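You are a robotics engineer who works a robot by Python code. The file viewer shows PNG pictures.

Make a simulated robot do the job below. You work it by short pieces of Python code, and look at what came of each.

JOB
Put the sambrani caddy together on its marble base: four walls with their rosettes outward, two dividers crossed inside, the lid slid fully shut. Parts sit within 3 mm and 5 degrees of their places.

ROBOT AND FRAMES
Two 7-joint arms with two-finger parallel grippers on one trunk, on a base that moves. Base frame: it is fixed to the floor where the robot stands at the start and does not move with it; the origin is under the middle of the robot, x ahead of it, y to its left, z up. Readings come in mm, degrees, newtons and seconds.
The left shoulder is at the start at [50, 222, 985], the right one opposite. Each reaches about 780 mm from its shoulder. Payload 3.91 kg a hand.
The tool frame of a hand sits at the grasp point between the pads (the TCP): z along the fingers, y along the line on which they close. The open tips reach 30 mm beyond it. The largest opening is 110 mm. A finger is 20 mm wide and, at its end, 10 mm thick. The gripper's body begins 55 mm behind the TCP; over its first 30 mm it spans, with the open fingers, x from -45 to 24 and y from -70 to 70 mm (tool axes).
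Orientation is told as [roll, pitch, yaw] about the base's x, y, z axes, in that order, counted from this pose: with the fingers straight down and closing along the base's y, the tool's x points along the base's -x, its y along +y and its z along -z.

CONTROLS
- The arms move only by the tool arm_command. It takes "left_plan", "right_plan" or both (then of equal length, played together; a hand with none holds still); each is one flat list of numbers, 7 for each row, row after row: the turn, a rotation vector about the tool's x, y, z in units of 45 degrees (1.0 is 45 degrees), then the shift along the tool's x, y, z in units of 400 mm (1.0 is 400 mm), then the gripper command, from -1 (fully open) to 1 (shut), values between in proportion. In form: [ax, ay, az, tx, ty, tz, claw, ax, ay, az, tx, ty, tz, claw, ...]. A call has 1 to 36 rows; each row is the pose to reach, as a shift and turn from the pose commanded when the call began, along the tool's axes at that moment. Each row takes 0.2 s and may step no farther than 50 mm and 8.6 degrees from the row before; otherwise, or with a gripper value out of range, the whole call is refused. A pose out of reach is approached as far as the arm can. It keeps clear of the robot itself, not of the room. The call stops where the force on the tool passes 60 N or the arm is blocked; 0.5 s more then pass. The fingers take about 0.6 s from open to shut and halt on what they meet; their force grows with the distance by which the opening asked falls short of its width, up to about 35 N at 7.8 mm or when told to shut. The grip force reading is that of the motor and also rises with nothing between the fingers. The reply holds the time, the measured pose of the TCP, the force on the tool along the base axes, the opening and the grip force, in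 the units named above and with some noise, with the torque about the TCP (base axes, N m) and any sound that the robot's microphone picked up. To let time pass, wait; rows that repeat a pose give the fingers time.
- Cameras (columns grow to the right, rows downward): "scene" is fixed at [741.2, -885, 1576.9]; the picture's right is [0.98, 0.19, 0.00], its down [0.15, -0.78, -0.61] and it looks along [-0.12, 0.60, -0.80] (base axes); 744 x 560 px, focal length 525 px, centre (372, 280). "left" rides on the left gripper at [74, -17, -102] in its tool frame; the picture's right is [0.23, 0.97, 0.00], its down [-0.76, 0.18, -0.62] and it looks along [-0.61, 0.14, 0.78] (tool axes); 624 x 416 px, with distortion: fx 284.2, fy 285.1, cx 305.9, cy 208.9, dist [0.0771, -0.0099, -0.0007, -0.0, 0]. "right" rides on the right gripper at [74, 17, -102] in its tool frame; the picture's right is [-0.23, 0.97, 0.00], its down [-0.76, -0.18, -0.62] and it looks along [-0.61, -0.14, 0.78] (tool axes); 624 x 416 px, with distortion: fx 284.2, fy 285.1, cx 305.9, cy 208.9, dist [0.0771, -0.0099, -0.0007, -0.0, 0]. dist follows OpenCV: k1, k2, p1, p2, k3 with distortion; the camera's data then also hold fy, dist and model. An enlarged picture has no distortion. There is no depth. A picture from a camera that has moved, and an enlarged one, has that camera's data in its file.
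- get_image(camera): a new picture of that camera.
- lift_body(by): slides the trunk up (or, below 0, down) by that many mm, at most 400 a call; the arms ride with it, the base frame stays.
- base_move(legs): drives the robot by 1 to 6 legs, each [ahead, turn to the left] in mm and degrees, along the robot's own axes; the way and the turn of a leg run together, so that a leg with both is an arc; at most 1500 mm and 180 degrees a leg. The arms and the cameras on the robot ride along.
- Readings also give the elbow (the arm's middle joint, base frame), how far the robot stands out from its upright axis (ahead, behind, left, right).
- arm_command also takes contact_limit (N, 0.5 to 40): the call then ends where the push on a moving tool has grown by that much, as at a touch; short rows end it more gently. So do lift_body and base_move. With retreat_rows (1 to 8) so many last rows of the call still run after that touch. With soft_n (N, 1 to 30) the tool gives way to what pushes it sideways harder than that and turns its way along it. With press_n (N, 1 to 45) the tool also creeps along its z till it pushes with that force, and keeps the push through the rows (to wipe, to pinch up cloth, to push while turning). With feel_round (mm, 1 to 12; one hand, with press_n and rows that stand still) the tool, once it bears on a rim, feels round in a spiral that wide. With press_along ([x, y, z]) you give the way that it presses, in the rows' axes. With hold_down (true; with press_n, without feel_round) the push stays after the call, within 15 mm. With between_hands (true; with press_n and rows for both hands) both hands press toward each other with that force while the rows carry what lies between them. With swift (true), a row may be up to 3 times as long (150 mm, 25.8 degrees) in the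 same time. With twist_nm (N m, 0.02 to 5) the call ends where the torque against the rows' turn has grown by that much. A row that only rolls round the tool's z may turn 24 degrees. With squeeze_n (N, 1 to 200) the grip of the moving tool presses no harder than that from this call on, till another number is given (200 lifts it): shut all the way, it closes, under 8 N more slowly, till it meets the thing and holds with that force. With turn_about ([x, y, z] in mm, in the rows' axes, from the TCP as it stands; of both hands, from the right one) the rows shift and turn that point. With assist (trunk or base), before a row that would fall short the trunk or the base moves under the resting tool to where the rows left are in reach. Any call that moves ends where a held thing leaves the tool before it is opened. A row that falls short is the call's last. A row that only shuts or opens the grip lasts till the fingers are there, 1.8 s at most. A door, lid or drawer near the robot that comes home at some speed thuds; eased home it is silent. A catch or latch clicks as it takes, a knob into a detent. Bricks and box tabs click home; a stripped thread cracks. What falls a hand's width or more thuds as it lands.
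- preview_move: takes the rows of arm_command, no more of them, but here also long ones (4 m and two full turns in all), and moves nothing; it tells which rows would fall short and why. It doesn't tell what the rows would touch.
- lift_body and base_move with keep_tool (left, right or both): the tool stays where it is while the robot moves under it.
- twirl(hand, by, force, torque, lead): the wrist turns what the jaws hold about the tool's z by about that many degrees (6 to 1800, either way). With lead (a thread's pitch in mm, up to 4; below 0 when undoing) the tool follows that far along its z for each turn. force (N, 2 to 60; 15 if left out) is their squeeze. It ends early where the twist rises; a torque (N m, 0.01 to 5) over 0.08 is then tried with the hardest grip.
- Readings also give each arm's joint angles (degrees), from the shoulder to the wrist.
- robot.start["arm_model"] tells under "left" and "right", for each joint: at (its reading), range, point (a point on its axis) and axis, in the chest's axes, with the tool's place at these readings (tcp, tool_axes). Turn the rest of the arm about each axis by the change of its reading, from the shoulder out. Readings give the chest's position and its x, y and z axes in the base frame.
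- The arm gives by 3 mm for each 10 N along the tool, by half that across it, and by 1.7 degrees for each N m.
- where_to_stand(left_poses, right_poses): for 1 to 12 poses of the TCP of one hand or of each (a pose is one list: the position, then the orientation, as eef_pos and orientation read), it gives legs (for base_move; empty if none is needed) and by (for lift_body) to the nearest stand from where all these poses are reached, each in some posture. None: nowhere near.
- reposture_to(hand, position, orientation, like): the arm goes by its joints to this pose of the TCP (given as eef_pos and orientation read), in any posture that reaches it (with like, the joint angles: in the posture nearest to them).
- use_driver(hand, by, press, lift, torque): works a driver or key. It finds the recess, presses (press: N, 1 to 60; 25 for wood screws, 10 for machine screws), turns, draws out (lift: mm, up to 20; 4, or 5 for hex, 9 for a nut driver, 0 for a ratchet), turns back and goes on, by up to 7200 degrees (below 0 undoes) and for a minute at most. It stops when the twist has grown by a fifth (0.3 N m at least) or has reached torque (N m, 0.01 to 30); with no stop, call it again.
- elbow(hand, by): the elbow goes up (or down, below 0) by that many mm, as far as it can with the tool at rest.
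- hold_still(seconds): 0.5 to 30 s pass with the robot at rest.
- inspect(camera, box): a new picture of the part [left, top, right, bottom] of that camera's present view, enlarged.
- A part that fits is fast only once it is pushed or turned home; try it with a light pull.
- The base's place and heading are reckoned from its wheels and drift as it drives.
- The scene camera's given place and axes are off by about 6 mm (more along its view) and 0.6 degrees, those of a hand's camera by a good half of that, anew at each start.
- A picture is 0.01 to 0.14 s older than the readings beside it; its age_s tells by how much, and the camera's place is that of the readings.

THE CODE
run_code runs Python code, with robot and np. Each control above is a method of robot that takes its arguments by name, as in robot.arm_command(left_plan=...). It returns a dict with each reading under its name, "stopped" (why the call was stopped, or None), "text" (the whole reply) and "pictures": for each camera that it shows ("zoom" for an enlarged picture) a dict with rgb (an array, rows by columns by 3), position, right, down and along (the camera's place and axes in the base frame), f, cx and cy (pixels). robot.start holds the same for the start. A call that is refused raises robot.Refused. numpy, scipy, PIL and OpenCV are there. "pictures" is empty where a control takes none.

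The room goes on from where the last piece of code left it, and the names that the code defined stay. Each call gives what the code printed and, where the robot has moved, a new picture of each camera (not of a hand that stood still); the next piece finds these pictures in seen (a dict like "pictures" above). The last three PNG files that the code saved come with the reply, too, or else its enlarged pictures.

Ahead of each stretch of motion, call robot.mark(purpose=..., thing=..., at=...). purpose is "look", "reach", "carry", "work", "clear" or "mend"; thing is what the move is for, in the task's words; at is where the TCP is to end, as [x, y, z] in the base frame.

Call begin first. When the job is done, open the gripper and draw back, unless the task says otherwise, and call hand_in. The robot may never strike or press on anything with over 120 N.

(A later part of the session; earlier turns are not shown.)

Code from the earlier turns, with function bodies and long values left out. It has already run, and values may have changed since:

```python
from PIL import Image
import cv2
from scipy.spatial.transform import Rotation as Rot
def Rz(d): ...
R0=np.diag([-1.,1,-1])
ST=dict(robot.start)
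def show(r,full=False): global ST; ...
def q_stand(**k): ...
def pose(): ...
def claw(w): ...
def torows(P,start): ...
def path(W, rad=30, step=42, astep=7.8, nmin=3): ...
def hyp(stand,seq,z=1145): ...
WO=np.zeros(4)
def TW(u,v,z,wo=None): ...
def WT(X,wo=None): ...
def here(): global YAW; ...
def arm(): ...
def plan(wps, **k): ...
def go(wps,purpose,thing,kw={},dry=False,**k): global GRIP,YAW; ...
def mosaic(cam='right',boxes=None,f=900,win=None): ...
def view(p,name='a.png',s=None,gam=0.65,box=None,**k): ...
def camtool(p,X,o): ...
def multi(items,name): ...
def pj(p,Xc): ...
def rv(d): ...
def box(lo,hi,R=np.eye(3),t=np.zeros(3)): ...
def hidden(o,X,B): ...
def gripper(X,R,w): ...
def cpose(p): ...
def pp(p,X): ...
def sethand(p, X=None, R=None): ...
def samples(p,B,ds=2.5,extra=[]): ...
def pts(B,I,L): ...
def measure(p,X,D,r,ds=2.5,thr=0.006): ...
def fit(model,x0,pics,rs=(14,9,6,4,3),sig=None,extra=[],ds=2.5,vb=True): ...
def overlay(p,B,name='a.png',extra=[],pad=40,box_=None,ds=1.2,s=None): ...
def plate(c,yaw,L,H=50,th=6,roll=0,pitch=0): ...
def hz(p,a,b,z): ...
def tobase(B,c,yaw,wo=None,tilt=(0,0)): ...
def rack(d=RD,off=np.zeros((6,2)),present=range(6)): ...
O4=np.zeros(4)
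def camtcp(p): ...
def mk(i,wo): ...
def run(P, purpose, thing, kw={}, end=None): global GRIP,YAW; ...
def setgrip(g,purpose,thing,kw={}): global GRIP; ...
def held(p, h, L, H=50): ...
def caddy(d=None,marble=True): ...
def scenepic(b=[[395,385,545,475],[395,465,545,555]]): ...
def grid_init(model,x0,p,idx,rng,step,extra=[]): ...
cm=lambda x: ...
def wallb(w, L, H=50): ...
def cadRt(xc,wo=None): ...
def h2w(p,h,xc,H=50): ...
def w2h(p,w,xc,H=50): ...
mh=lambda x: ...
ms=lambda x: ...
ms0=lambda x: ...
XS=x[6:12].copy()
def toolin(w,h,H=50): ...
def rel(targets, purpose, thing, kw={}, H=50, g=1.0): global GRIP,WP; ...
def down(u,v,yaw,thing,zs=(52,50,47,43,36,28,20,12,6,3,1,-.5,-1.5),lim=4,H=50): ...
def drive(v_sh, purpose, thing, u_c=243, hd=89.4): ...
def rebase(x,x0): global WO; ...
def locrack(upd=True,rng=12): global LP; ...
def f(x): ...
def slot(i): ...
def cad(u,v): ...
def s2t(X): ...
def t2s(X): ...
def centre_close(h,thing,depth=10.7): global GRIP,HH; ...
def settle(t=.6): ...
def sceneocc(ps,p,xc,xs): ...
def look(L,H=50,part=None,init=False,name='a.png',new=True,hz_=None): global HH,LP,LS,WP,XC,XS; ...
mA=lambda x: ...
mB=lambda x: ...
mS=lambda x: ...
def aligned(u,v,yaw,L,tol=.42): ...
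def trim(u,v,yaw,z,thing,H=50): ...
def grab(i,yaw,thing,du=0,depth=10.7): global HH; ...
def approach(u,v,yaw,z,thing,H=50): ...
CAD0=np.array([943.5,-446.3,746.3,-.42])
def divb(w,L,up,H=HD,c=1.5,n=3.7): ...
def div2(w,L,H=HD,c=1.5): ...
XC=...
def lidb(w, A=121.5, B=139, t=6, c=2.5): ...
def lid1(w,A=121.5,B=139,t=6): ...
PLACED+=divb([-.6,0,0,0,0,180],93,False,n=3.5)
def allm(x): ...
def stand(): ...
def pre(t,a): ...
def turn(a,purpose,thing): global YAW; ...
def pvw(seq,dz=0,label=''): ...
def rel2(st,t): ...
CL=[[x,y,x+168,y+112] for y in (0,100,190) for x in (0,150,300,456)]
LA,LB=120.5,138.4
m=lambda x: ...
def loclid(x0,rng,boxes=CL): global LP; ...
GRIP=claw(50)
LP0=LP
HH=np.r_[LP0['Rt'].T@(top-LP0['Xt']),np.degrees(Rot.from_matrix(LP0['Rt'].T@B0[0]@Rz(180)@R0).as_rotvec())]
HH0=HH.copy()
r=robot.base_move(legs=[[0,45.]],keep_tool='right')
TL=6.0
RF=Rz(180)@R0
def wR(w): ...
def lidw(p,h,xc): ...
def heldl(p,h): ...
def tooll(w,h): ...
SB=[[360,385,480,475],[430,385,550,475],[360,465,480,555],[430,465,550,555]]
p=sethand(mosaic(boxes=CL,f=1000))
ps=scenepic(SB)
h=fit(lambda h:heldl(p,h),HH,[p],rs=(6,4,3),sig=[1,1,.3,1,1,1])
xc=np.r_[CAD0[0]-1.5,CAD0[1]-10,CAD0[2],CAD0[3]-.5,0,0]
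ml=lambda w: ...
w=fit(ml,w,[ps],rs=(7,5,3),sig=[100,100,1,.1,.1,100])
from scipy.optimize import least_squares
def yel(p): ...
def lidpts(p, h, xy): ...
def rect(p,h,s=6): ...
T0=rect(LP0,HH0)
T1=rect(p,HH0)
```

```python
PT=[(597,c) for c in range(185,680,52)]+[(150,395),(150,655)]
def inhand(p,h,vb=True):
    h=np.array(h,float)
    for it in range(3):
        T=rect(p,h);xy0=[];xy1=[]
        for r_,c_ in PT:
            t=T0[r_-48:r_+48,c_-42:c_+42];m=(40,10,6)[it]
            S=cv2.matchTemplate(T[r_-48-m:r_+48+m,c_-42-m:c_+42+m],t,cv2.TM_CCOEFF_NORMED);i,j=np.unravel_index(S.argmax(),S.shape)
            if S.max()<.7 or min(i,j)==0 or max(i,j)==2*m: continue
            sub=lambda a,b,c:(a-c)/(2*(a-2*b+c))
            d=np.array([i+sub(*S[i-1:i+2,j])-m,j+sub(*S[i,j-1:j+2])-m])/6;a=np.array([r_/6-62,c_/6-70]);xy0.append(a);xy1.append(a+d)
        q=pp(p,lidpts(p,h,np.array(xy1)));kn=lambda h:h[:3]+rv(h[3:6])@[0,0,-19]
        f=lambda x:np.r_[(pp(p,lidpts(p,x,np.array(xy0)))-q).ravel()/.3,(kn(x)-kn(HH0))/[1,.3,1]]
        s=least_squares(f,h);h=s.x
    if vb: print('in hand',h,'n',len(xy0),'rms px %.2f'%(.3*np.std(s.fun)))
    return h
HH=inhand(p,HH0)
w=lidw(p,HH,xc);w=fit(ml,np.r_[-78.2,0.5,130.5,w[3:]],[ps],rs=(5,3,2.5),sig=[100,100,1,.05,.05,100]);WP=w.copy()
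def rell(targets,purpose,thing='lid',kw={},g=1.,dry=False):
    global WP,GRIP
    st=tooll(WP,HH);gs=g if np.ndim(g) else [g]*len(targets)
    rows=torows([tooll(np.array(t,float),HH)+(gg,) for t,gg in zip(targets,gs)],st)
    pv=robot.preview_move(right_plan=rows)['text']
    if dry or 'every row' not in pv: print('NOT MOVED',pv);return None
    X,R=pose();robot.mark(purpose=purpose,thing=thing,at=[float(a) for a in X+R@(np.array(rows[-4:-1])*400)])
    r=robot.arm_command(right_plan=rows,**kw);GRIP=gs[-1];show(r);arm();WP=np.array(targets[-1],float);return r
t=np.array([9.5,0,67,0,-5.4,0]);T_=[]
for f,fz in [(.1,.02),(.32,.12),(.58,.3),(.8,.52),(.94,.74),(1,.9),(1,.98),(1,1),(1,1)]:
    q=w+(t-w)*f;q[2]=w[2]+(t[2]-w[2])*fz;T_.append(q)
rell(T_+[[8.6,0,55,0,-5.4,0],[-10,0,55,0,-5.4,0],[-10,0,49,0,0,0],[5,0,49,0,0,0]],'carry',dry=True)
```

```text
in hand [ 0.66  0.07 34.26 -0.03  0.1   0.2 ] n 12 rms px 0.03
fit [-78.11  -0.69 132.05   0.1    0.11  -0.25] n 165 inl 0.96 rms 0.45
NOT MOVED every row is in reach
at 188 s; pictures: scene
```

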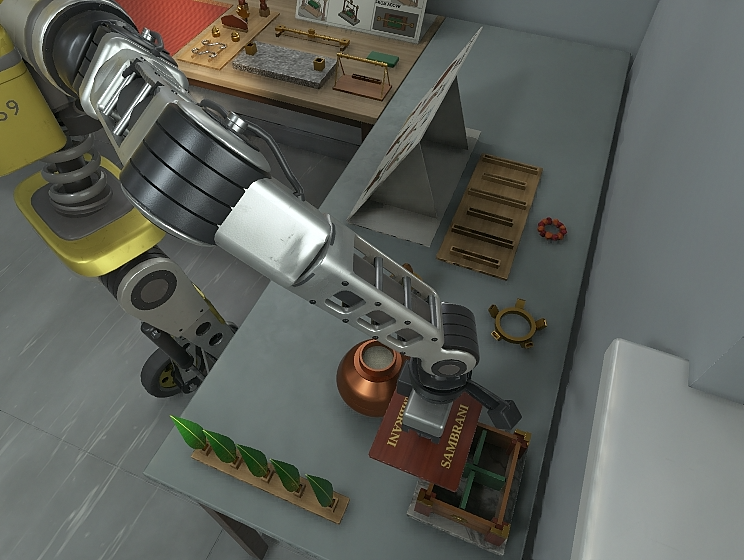

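```python
WP[2]=131;WP[1]=-.2;w=WP.copy();T_=[]
for f,fz in [(.1,.02),(.32,.12),(.58,.3),(.8,.52),(.94,.74),(1,.9),(1,.98),(1,1)]:
    q=w+(t-w)*f;q[2]=w[2]+(t[2]-w[2])*fz;T_.append(q)
r=rell(T_,'carry');settle(.5)
def xcfrom(p,w,h):
    Xt,Rt=tooll(w,h);Rc=p['Rt']@Rt.T;tc=p['Xt']-Rc@Xt
    e=Rot.from_matrix(Rz(10.7-WO[2])@Rc).as_euler('xyz',degrees=True);return np.r_[WT(tc),e[2],e[0],e[1]]
p=sethand(mosaic(boxes=CL,f=1000));ps=scenepic()
HH=inhand(p,HH);xc=xcfrom(p,WP,HH);print(xc)
cm=lambda x:tobase(caddy(),x[:3],x[3],None,x[4:6])
sceneocc(ps,p,xc,XS)
overlay(p,cm(xc)+heldl(p,HH),'a.png',s=1.2);overlay(ps,ml(WP)+tobase(caddy(),XS[:3],XS[3],O4,XS[4:6]),'b.png',s=1.8)
```

```text
stop: None | t 189.7 pos [ 827.1 -629.4  848.6] uv [ 929.58 -464.89  848.6 ] ori [0.0, 5.4, 167.6] F [0.0, -0.1, -1.3] M [-0.01, -0.02, -0.03] w 19.4 gf 34.8
   q [45.0, 93.3, -108.9, 53.3, -38.4, 40.6, 4.6] elb [ 693.03 -460.94 1227.2 ] base [138.6, -321.3, 54.9] chest [143.0, -320.0, 1232.7]
    right joints allow a turn about the tool's z of : [160.0, -180.0]
    stops so far : 4
   tcp [ 947.32 -456.54  850.77    0.      5.4  -181.01    1.  ] sh [ 439.07 -332.33 1234.86] el [ 710.45 -455.91 1229.02] wr [ 928.99 -455.82 1040.38] swivel 62 card 467
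mean F [0.21, 0.21, -1.27]
in hand [ 0.65  0.06 34.28 -0.02  0.09  0.2 ] n 12 rms px 0.03
[ 942.19 -456.39  743.73   -1.09   -0.01    0.05]
at 190 s; pictures: scene, right, a.png, b.png
```

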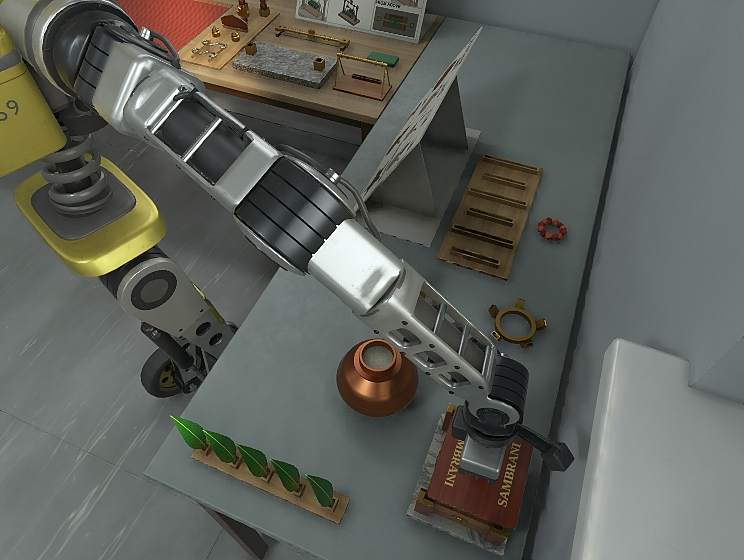

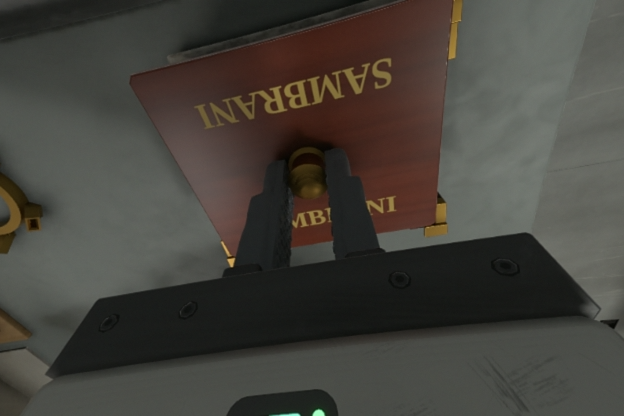

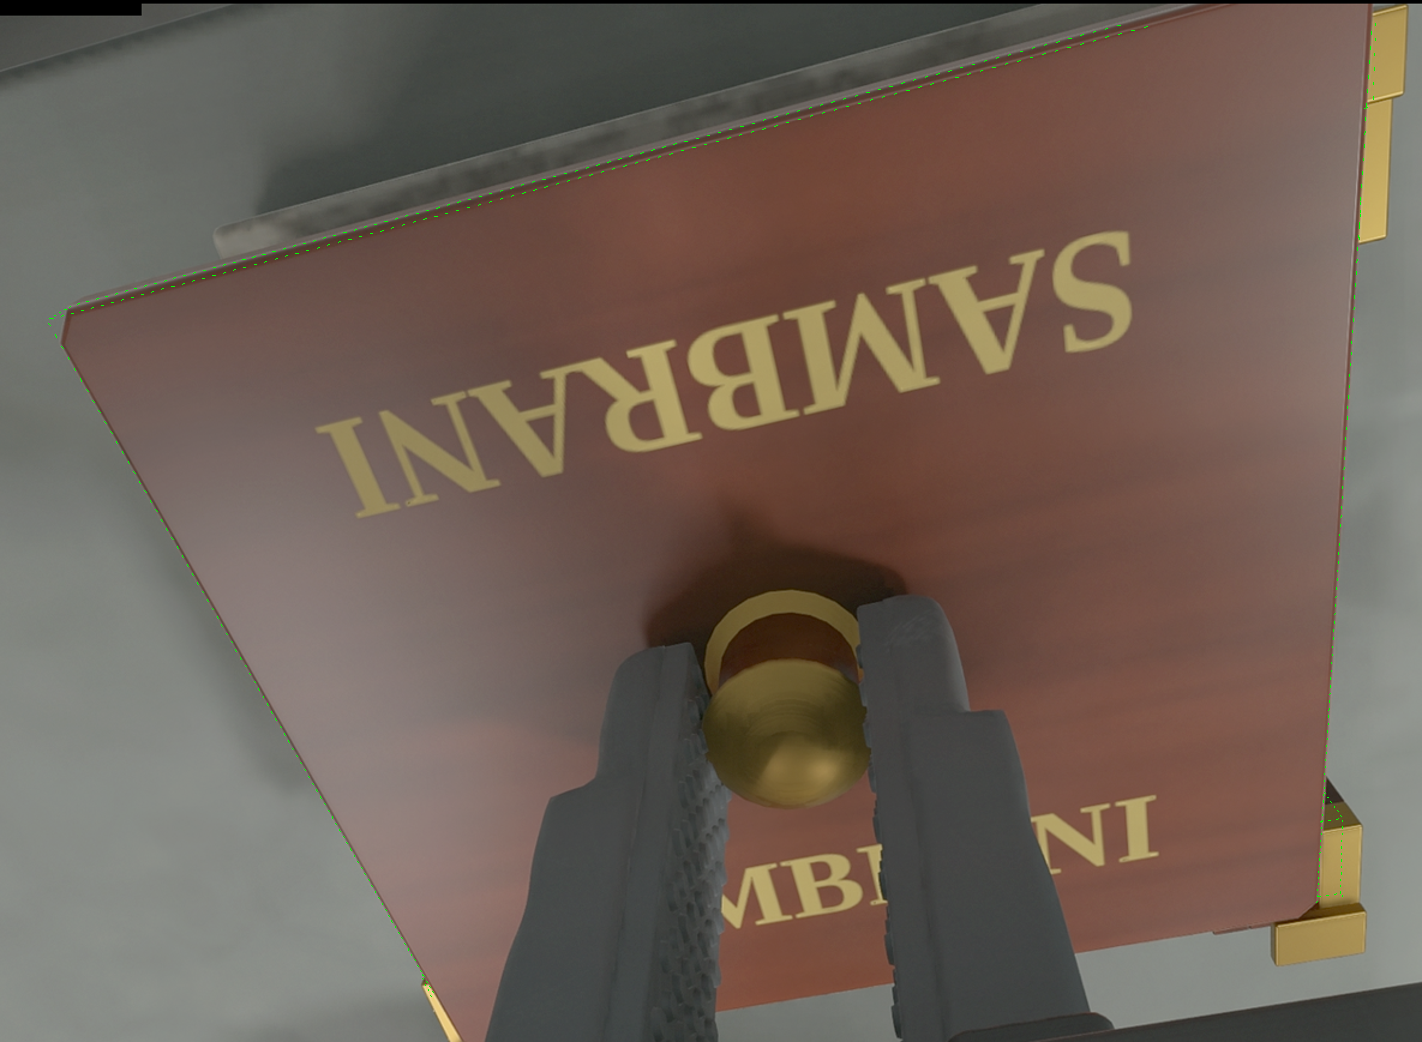

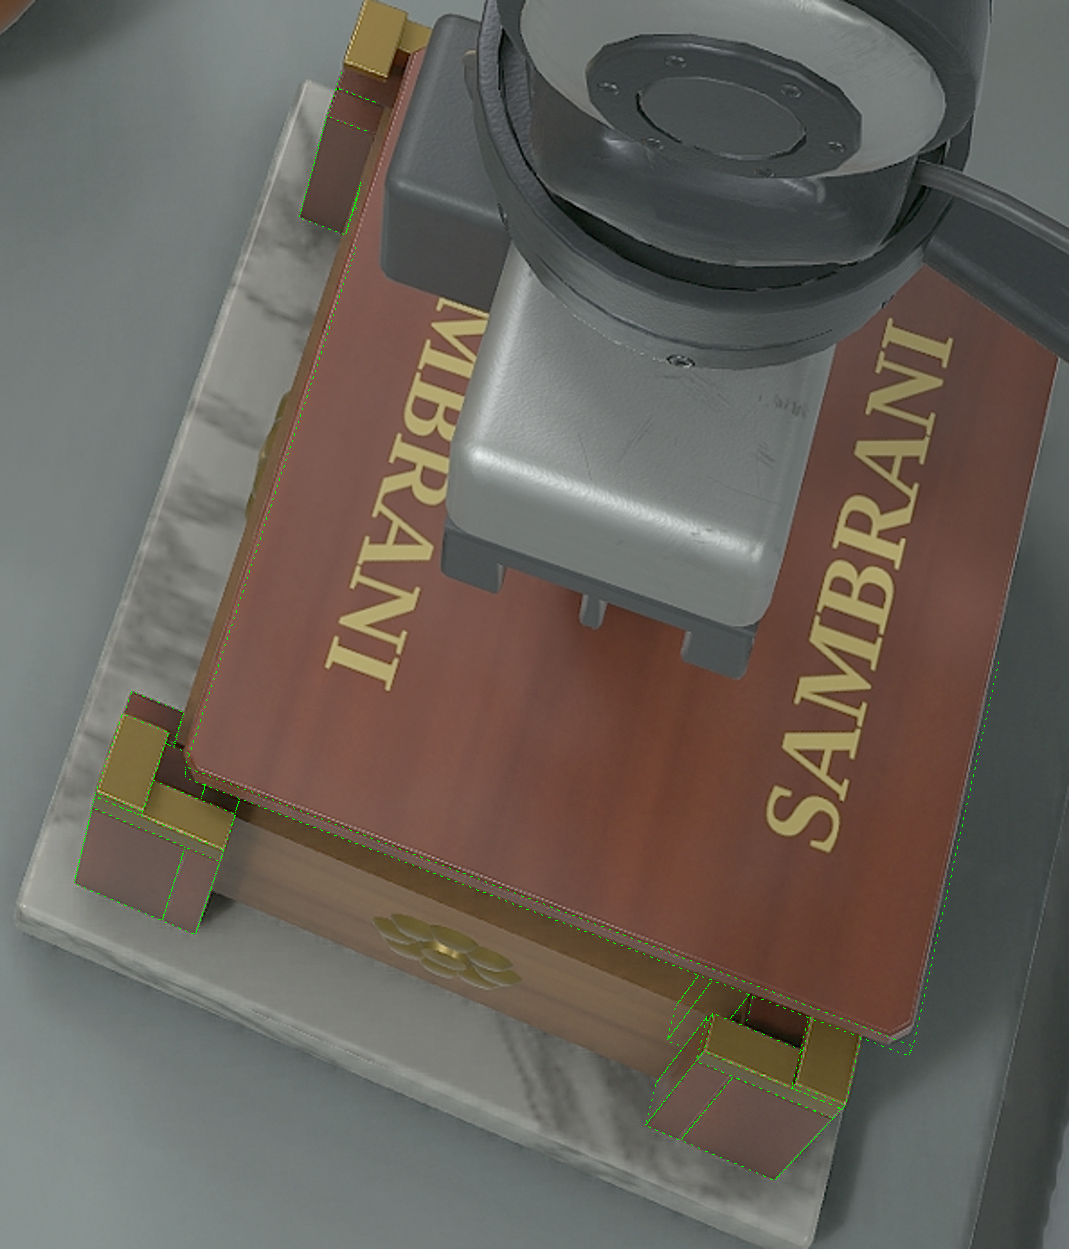

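```python
def lookl(p=None,ps=None,rng=(3,3,3),lidshow=True):
    global XC,WP,HH,LP,LS
    if p is None: p=sethand(mosaic(boxes=CL,f=1000));ps=scenepic()
    LP,LS=p,ps
    HH=inhand(p,HH);xc=xcfrom(p,WP,HH);xc[4:6]=[0,.1];hb=[(R,c,h+.3) for R,c,h in heldl(p,HH)]
    G_=gripper(p['Xt'],p['Rt'],p['w']);p['occ']=[box([-45,-72,-85],[25,72,-55],p['Rt'],p['Xt'])]+[G_[1],G_[4]]+[box([-11,s*10,-55],[11,s*26,10],p['Rt'],p['Xt']) for s in (-1,1)]
    xc=grid_init(cm,xc,p,(0,1,2),rng,(.5,.5,.5),hb);xc=grid_init(cm,xc,p,(0,1,2),(2,2,2),(.5,.5,.5),hb)
    xc=fit(cm,xc,[p],rs=(6,4,3),extra=hb,ds=1,vb=False,sig=[100]*4+[.05]*2)
    print('hand only',lidw(p,HH,xc),'score %.2f'%fit.score,'sd',fit.sd)
    sceneocc(ps,p,xc,XS);ps['occ']+=tobase([(R,c,h+.3) for R,c,h in PLACED],XS[:3]-[0,0,.6],XS[3],O4,XS[4:6])
    p['occ']=p['occ']+hb
    mh=lambda x:cm(x[:6]);ms=lambda x:tobase(caddy()+lid1(lidw(p,HH,x[:6]),LA,LB,TL),x[6:9],x[9],O4,x[10:12])
    x=fit([mh,ms],np.r_[xc,XS],[p,ps],rs=(4,3,2.5,2),ds=1.2,sig=[100]*4+[.06]*2+[.1,.1,.02,.05,.01,.01],vb=False)
    XC=x[:6].copy();WP=lidw(p,HH,XC);print('joint %.2f'%fit.score,WP,'caddy',XC,'scene shift',x[6:]-XS)
    overlay(p,mh(x),'a.png',s=1.2,box_=(400,0,1700,950));overlay(ps,ms(x),'b.png',s=1.6)
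WP=np.array([8.5,2.5,64.5,0,-5.4,0]);lookl(p,ps)
```

```text
in hand [ 0.65  0.06 34.28 -0.02  0.09  0.2 ] n 12 rms px 0.03
hand only [ 8.58  1.49 63.16  0.03 -5.46  0.06] score 0.99 sd [0.06 0.03 0.07 0.03 0.04 0.05]
joint 0.60 [ 8.78  1.4  63.11  0.09 -5.34  0.  ] caddy [ 942.94 -457.91  747.61   -1.1    -0.1    -0.01] scene shift [ 0.08 -0.01  0.    0.03 -0.    0.  ]
at 190 s; pictures: a.png, b.png
```

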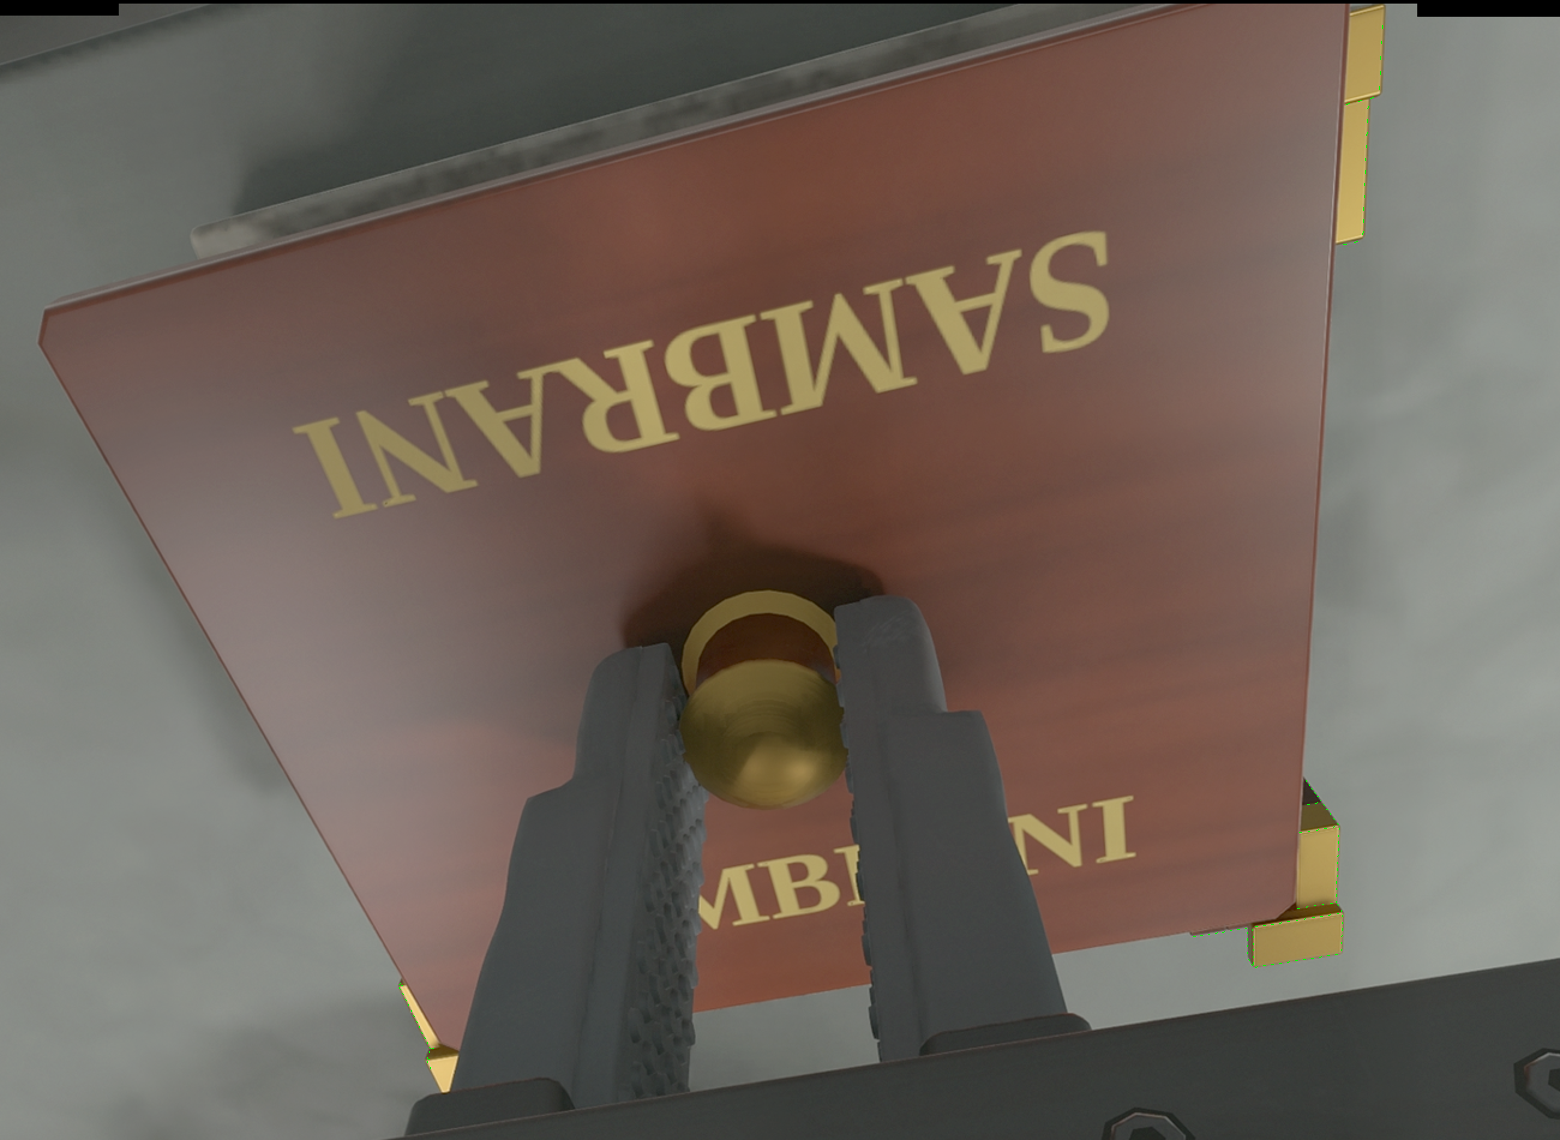

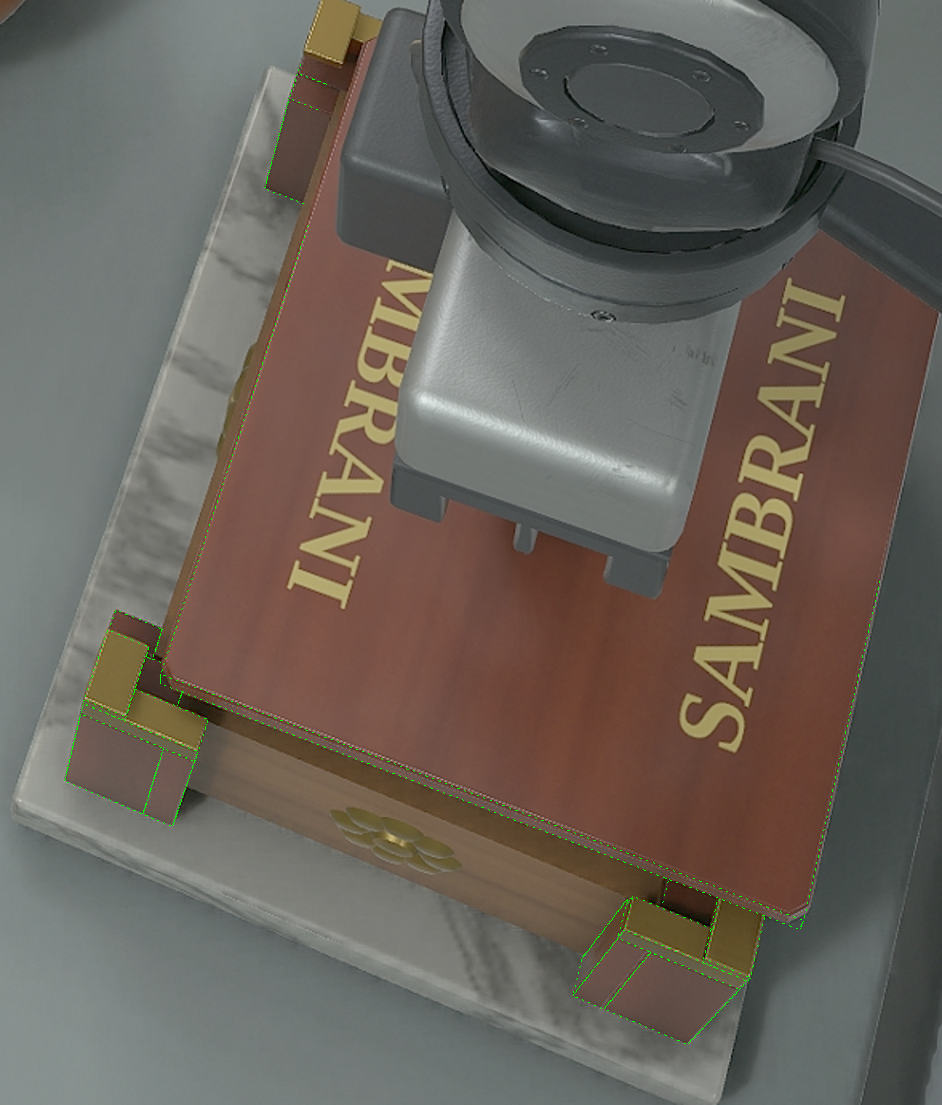

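```python
r=rell([[8.4,v,z,0,-5.45,0] for v,z in [(0,63.1),(0,62.8),(0,61),(0,59),(0,57),(0,55.8),(0,55.2)]],'carry',kw=dict(contact_limit=4));settle(.5)
lookl()
```

```text
stop: None | t 191.8 pos [ 825.9 -630.   842.6] uv [ 928.51 -465.7   842.6 ] ori [0.0, 5.4, 167.6] F [0.2, 0.3, -0.7] M [0.0, 0.01, -0.02] w 19.4 gf 34.9
   q [44.2, 92.0, -110.1, 52.0, -35.6, 39.9, 2.9] elb [ 692.55 -460.01 1219.4 ] base [138.7, -321.3, 54.9] chest [143.1, -320.0, 1232.7]
    right joints allow a turn about the tool's z of : [170.0, -170.0]
    stops so far : 4
   tcp [ 946.26 -457.37  844.77    0.      5.4  -181.01    1.  ] sh [ 439.17 -332.31 1234.85] el [ 712.16 -451.95 1224.04] wr [ 928.65 -457.04 1033.11] swivel 64 card 465
mean F [0.16, 0.55, -1.31]
in hand [ 0.66  0.06 34.28 -0.01  0.11  0.21] n 12 rms px 0.03
hand only [ 8.24  0.01 55.8   0.01 -5.56  0.07] score 0.95 sd [0.04 0.02 0.03 0.01 0.03 0.03]
joint 0.61 [ 8.36 -0.06 55.8   0.1  -5.53  0.03] caddy [ 942.14 -457.4   748.64   -1.11   -0.11    0.13] scene shift [ 0.18 -0.02  0.    0.01 -0.    0.  ]
at 192 s; pictures: scene, right, a.png, b.png
```

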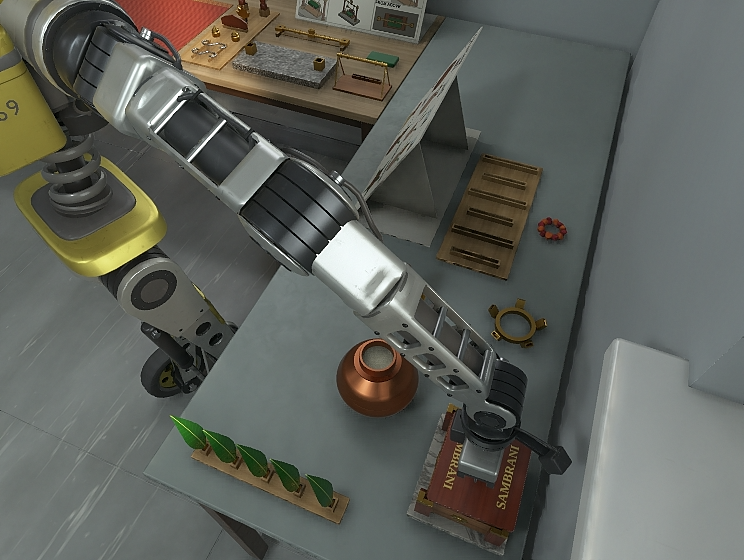

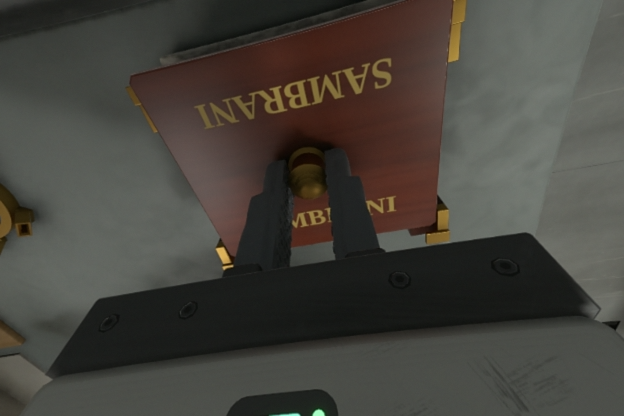

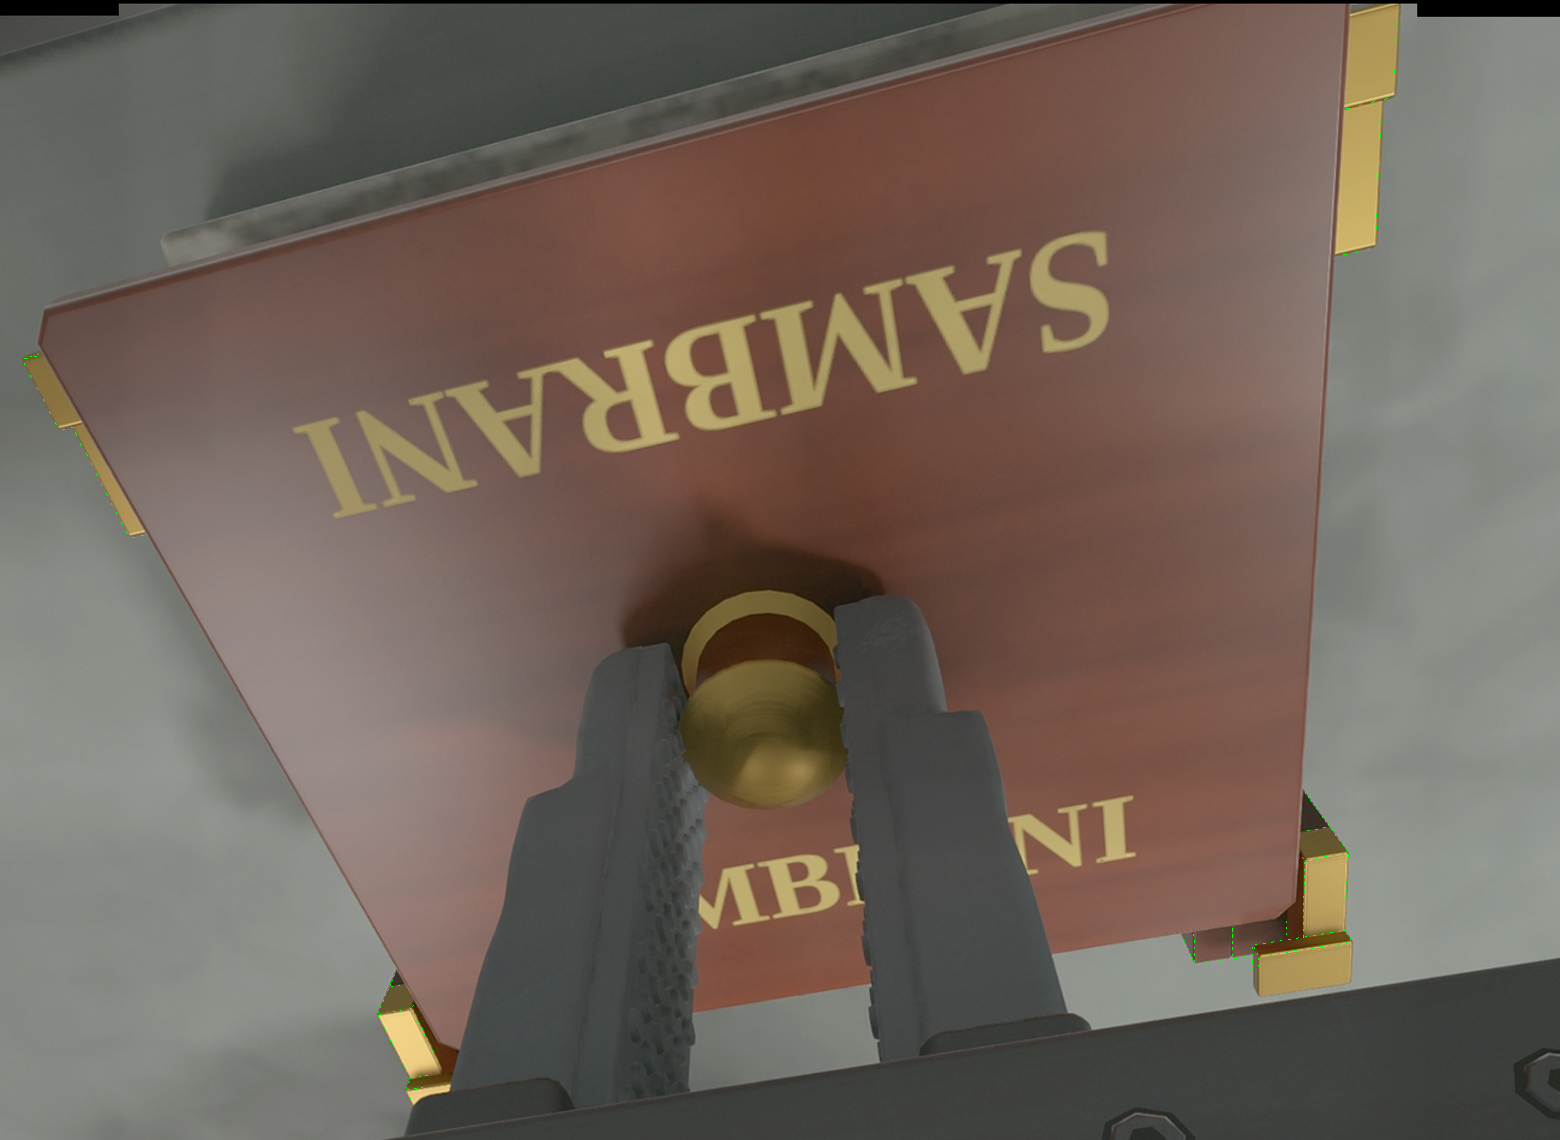

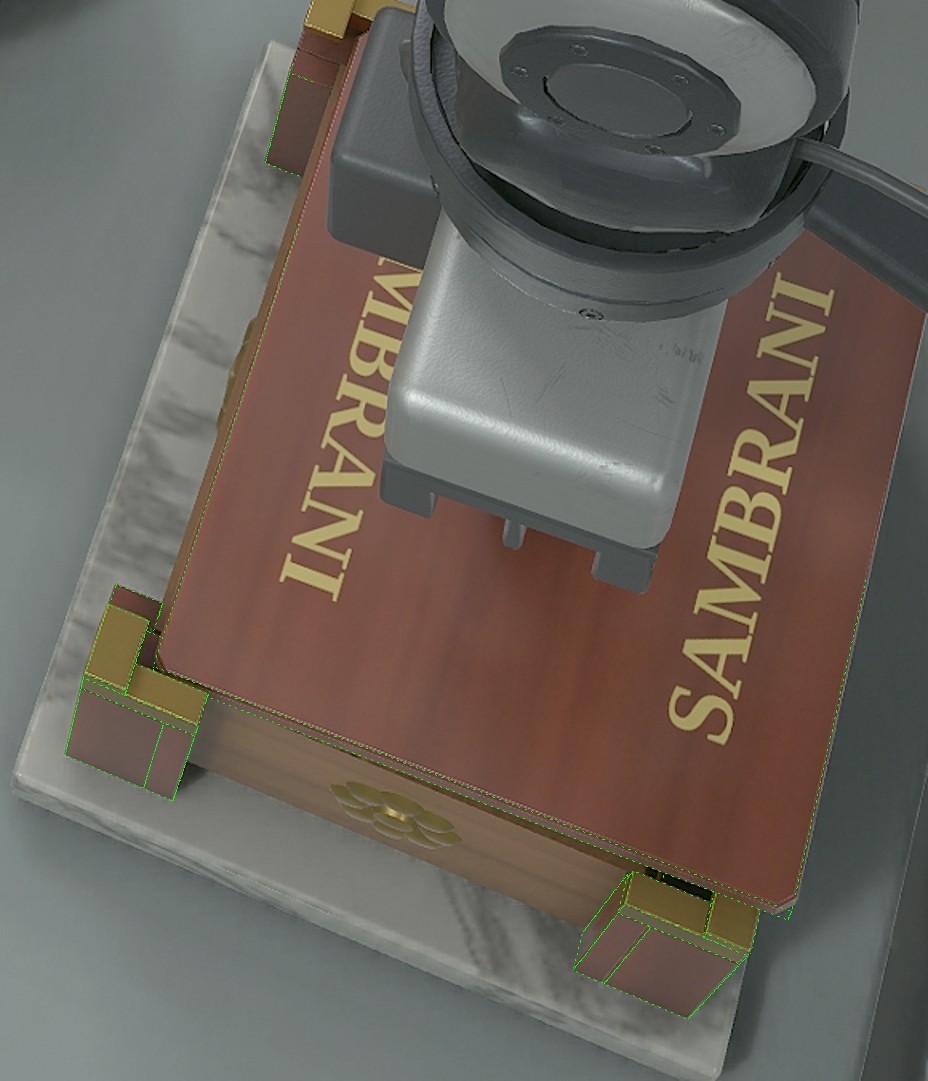

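```python
def onrail(uc,zr=60.2,z0=49.75):
    up=max(uc-60,-63.7);tn=(zr-z0)/(55.5-up);return [uc,0,z0+(uc-up)*tn,0,-np.degrees(np.arctan(tn)),0]
r=rell([onrail(u) for u in (7,4.5,1.5,-1.5,-4.5,-7.5,-9)],'work',kw=dict(contact_limit=5))
lookl(rng=(5,2,2))
```

```text
stop: None | t 194.0 pos [ 809.3 -625.6  840.1] uv [ 911.38 -464.46  840.1 ] ori [0.2, 5.1, 167.8] F [0.5, 0.0, -2.2] M [0.01, -0.02, 0.01] w 19.4 gf 34.9
   q [43.6, 94.8, -109.0, 58.8, -39.8, 37.0, 6.9] elb [ 688.91 -468.23 1230.9 ] base [138.7, -321.3, 54.9] chest [143.0, -320.0, 1232.7]
    right joints allow a turn about the tool's z of : [160.0, -180.0]
    stops so far : 4
   tcp [ 929.12 -456.33  842.27    0.2     5.1  -180.81    1.  ] sh [ 439.07 -332.33 1234.85] el [ 708.15 -460.97 1234.74] wr [ 912.5  -454.96 1030.89] swivel 63 card 469
in hand [ 0.39  0.03 34.28  0.11 -0.81  0.24] n 12 rms px 0.03
hand only [-9.97  0.54 53.9  -0.11 -4.21  0.09] score 0.93 sd [0.02 0.02 0.02 0.01 0.03 0.02]
joint 0.69 [-10.06   0.42  53.89   0.03  -4.29   0.02] caddy [ 942.6  -457.29  748.23   -1.09   -0.13    0.27] scene shift [ 0.01 -0.03  0.01  0.02 -0.    0.  ]
at 194 s; pictures: scene, right, a.png, b.png
```

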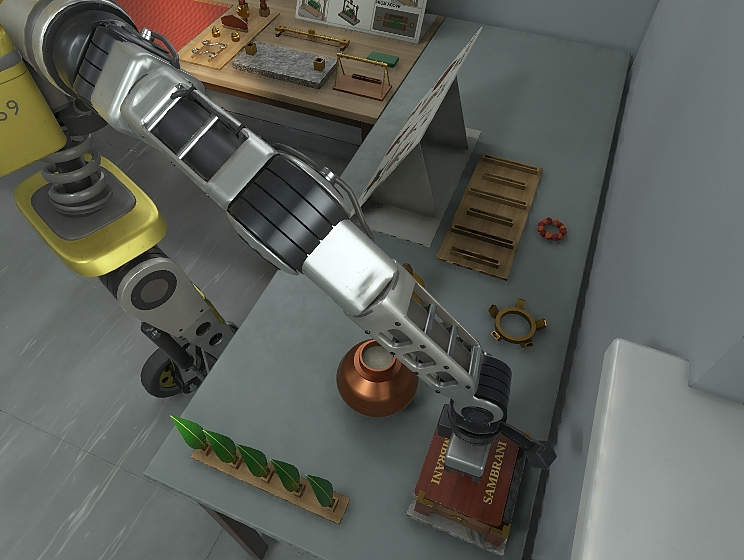

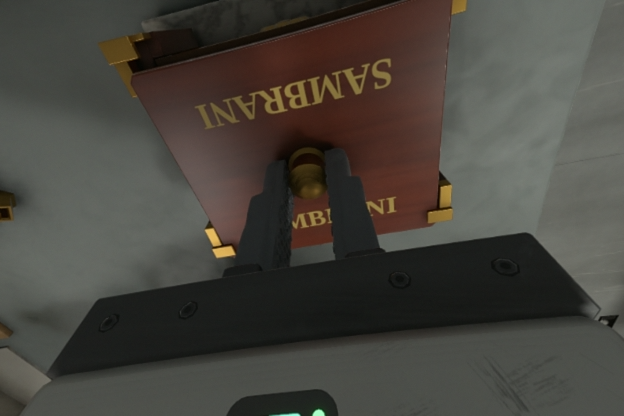

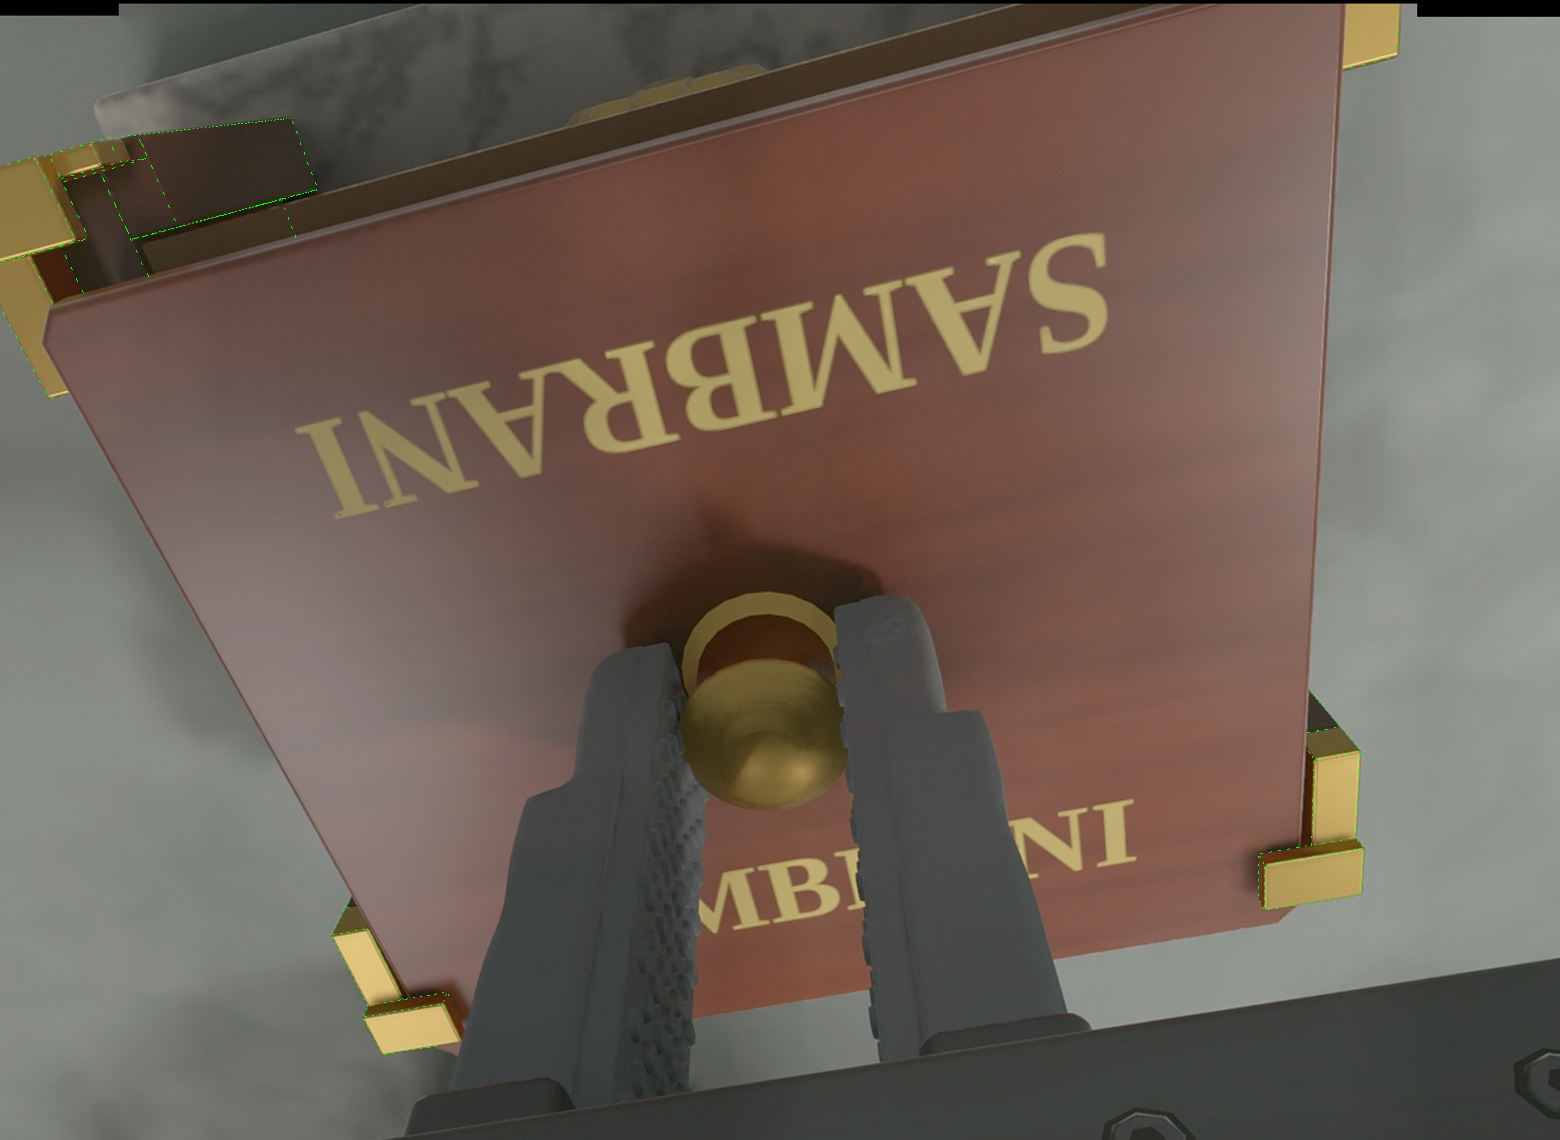

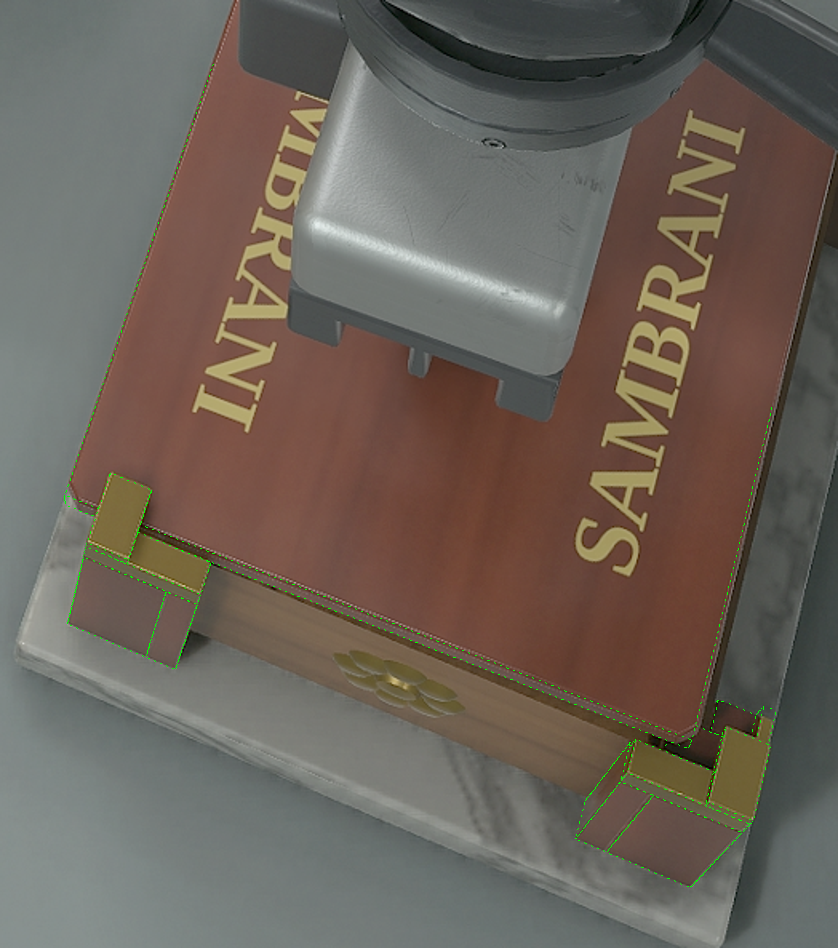

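```python
r=rell([[-10,v,49.9+53.7*np.tan(np.radians(a)),0,-a,0] for v,a in [(-.1,4.1),(-.1,3.6),(-.1,2.8),(-.1,1.8),(-.1,.8),(-.1,.2),(-.1,0)]],'work',kw=dict(contact_limit=5))
lookl(rng=(3,2,3))
```

```text
stop: None | t 195.6 pos [ 813.1 -627.2  836.7] uv [ 915.41 -465.33  836.7 ] ori [0.3, 1.0, 167.6] F [-0.4, -0.1, -0.6] M [-0.01, 0.02, 0.0] w 19.4 gf 35.2
   q [43.4, 91.2, -110.1, 51.2, -34.6, 44.1, 2.6] elb [ 693.61 -455.95 1217.6 ] base [138.7, -321.3, 54.9] chest [143.0, -320.0, 1232.7]
    right joints allow a turn about the tool's z of : [170.0, -170.0]
    stops so far : 4
   tcp [ 933.16 -457.15  838.87    0.3     1.   -181.01    1.  ] sh [ 439.07 -332.33 1234.85] el [ 713.02 -449.43 1221.01] wr [ 928.92 -456.32 1029.47] swivel 65 card 463
in hand [ 0.54  0.01 34.29  0.16 -0.3   0.27] n 12 rms px 0.02
hand only [-9.43 -0.33 51.33 -0.2  -0.84 -0.07] score 0.90 sd [0.01 0.02 0.02 0.01 0.03 0.02]
joint 0.71 [-9.48 -0.43 51.3  -0.05 -0.87 -0.12] caddy [ 943.66 -457.46  747.27   -1.17   -0.24    0.19] scene shift [-0.02 -0.02  0.01  0.07 -0.    0.  ]
at 196 s; pictures: scene, right, a.png, b.png
```

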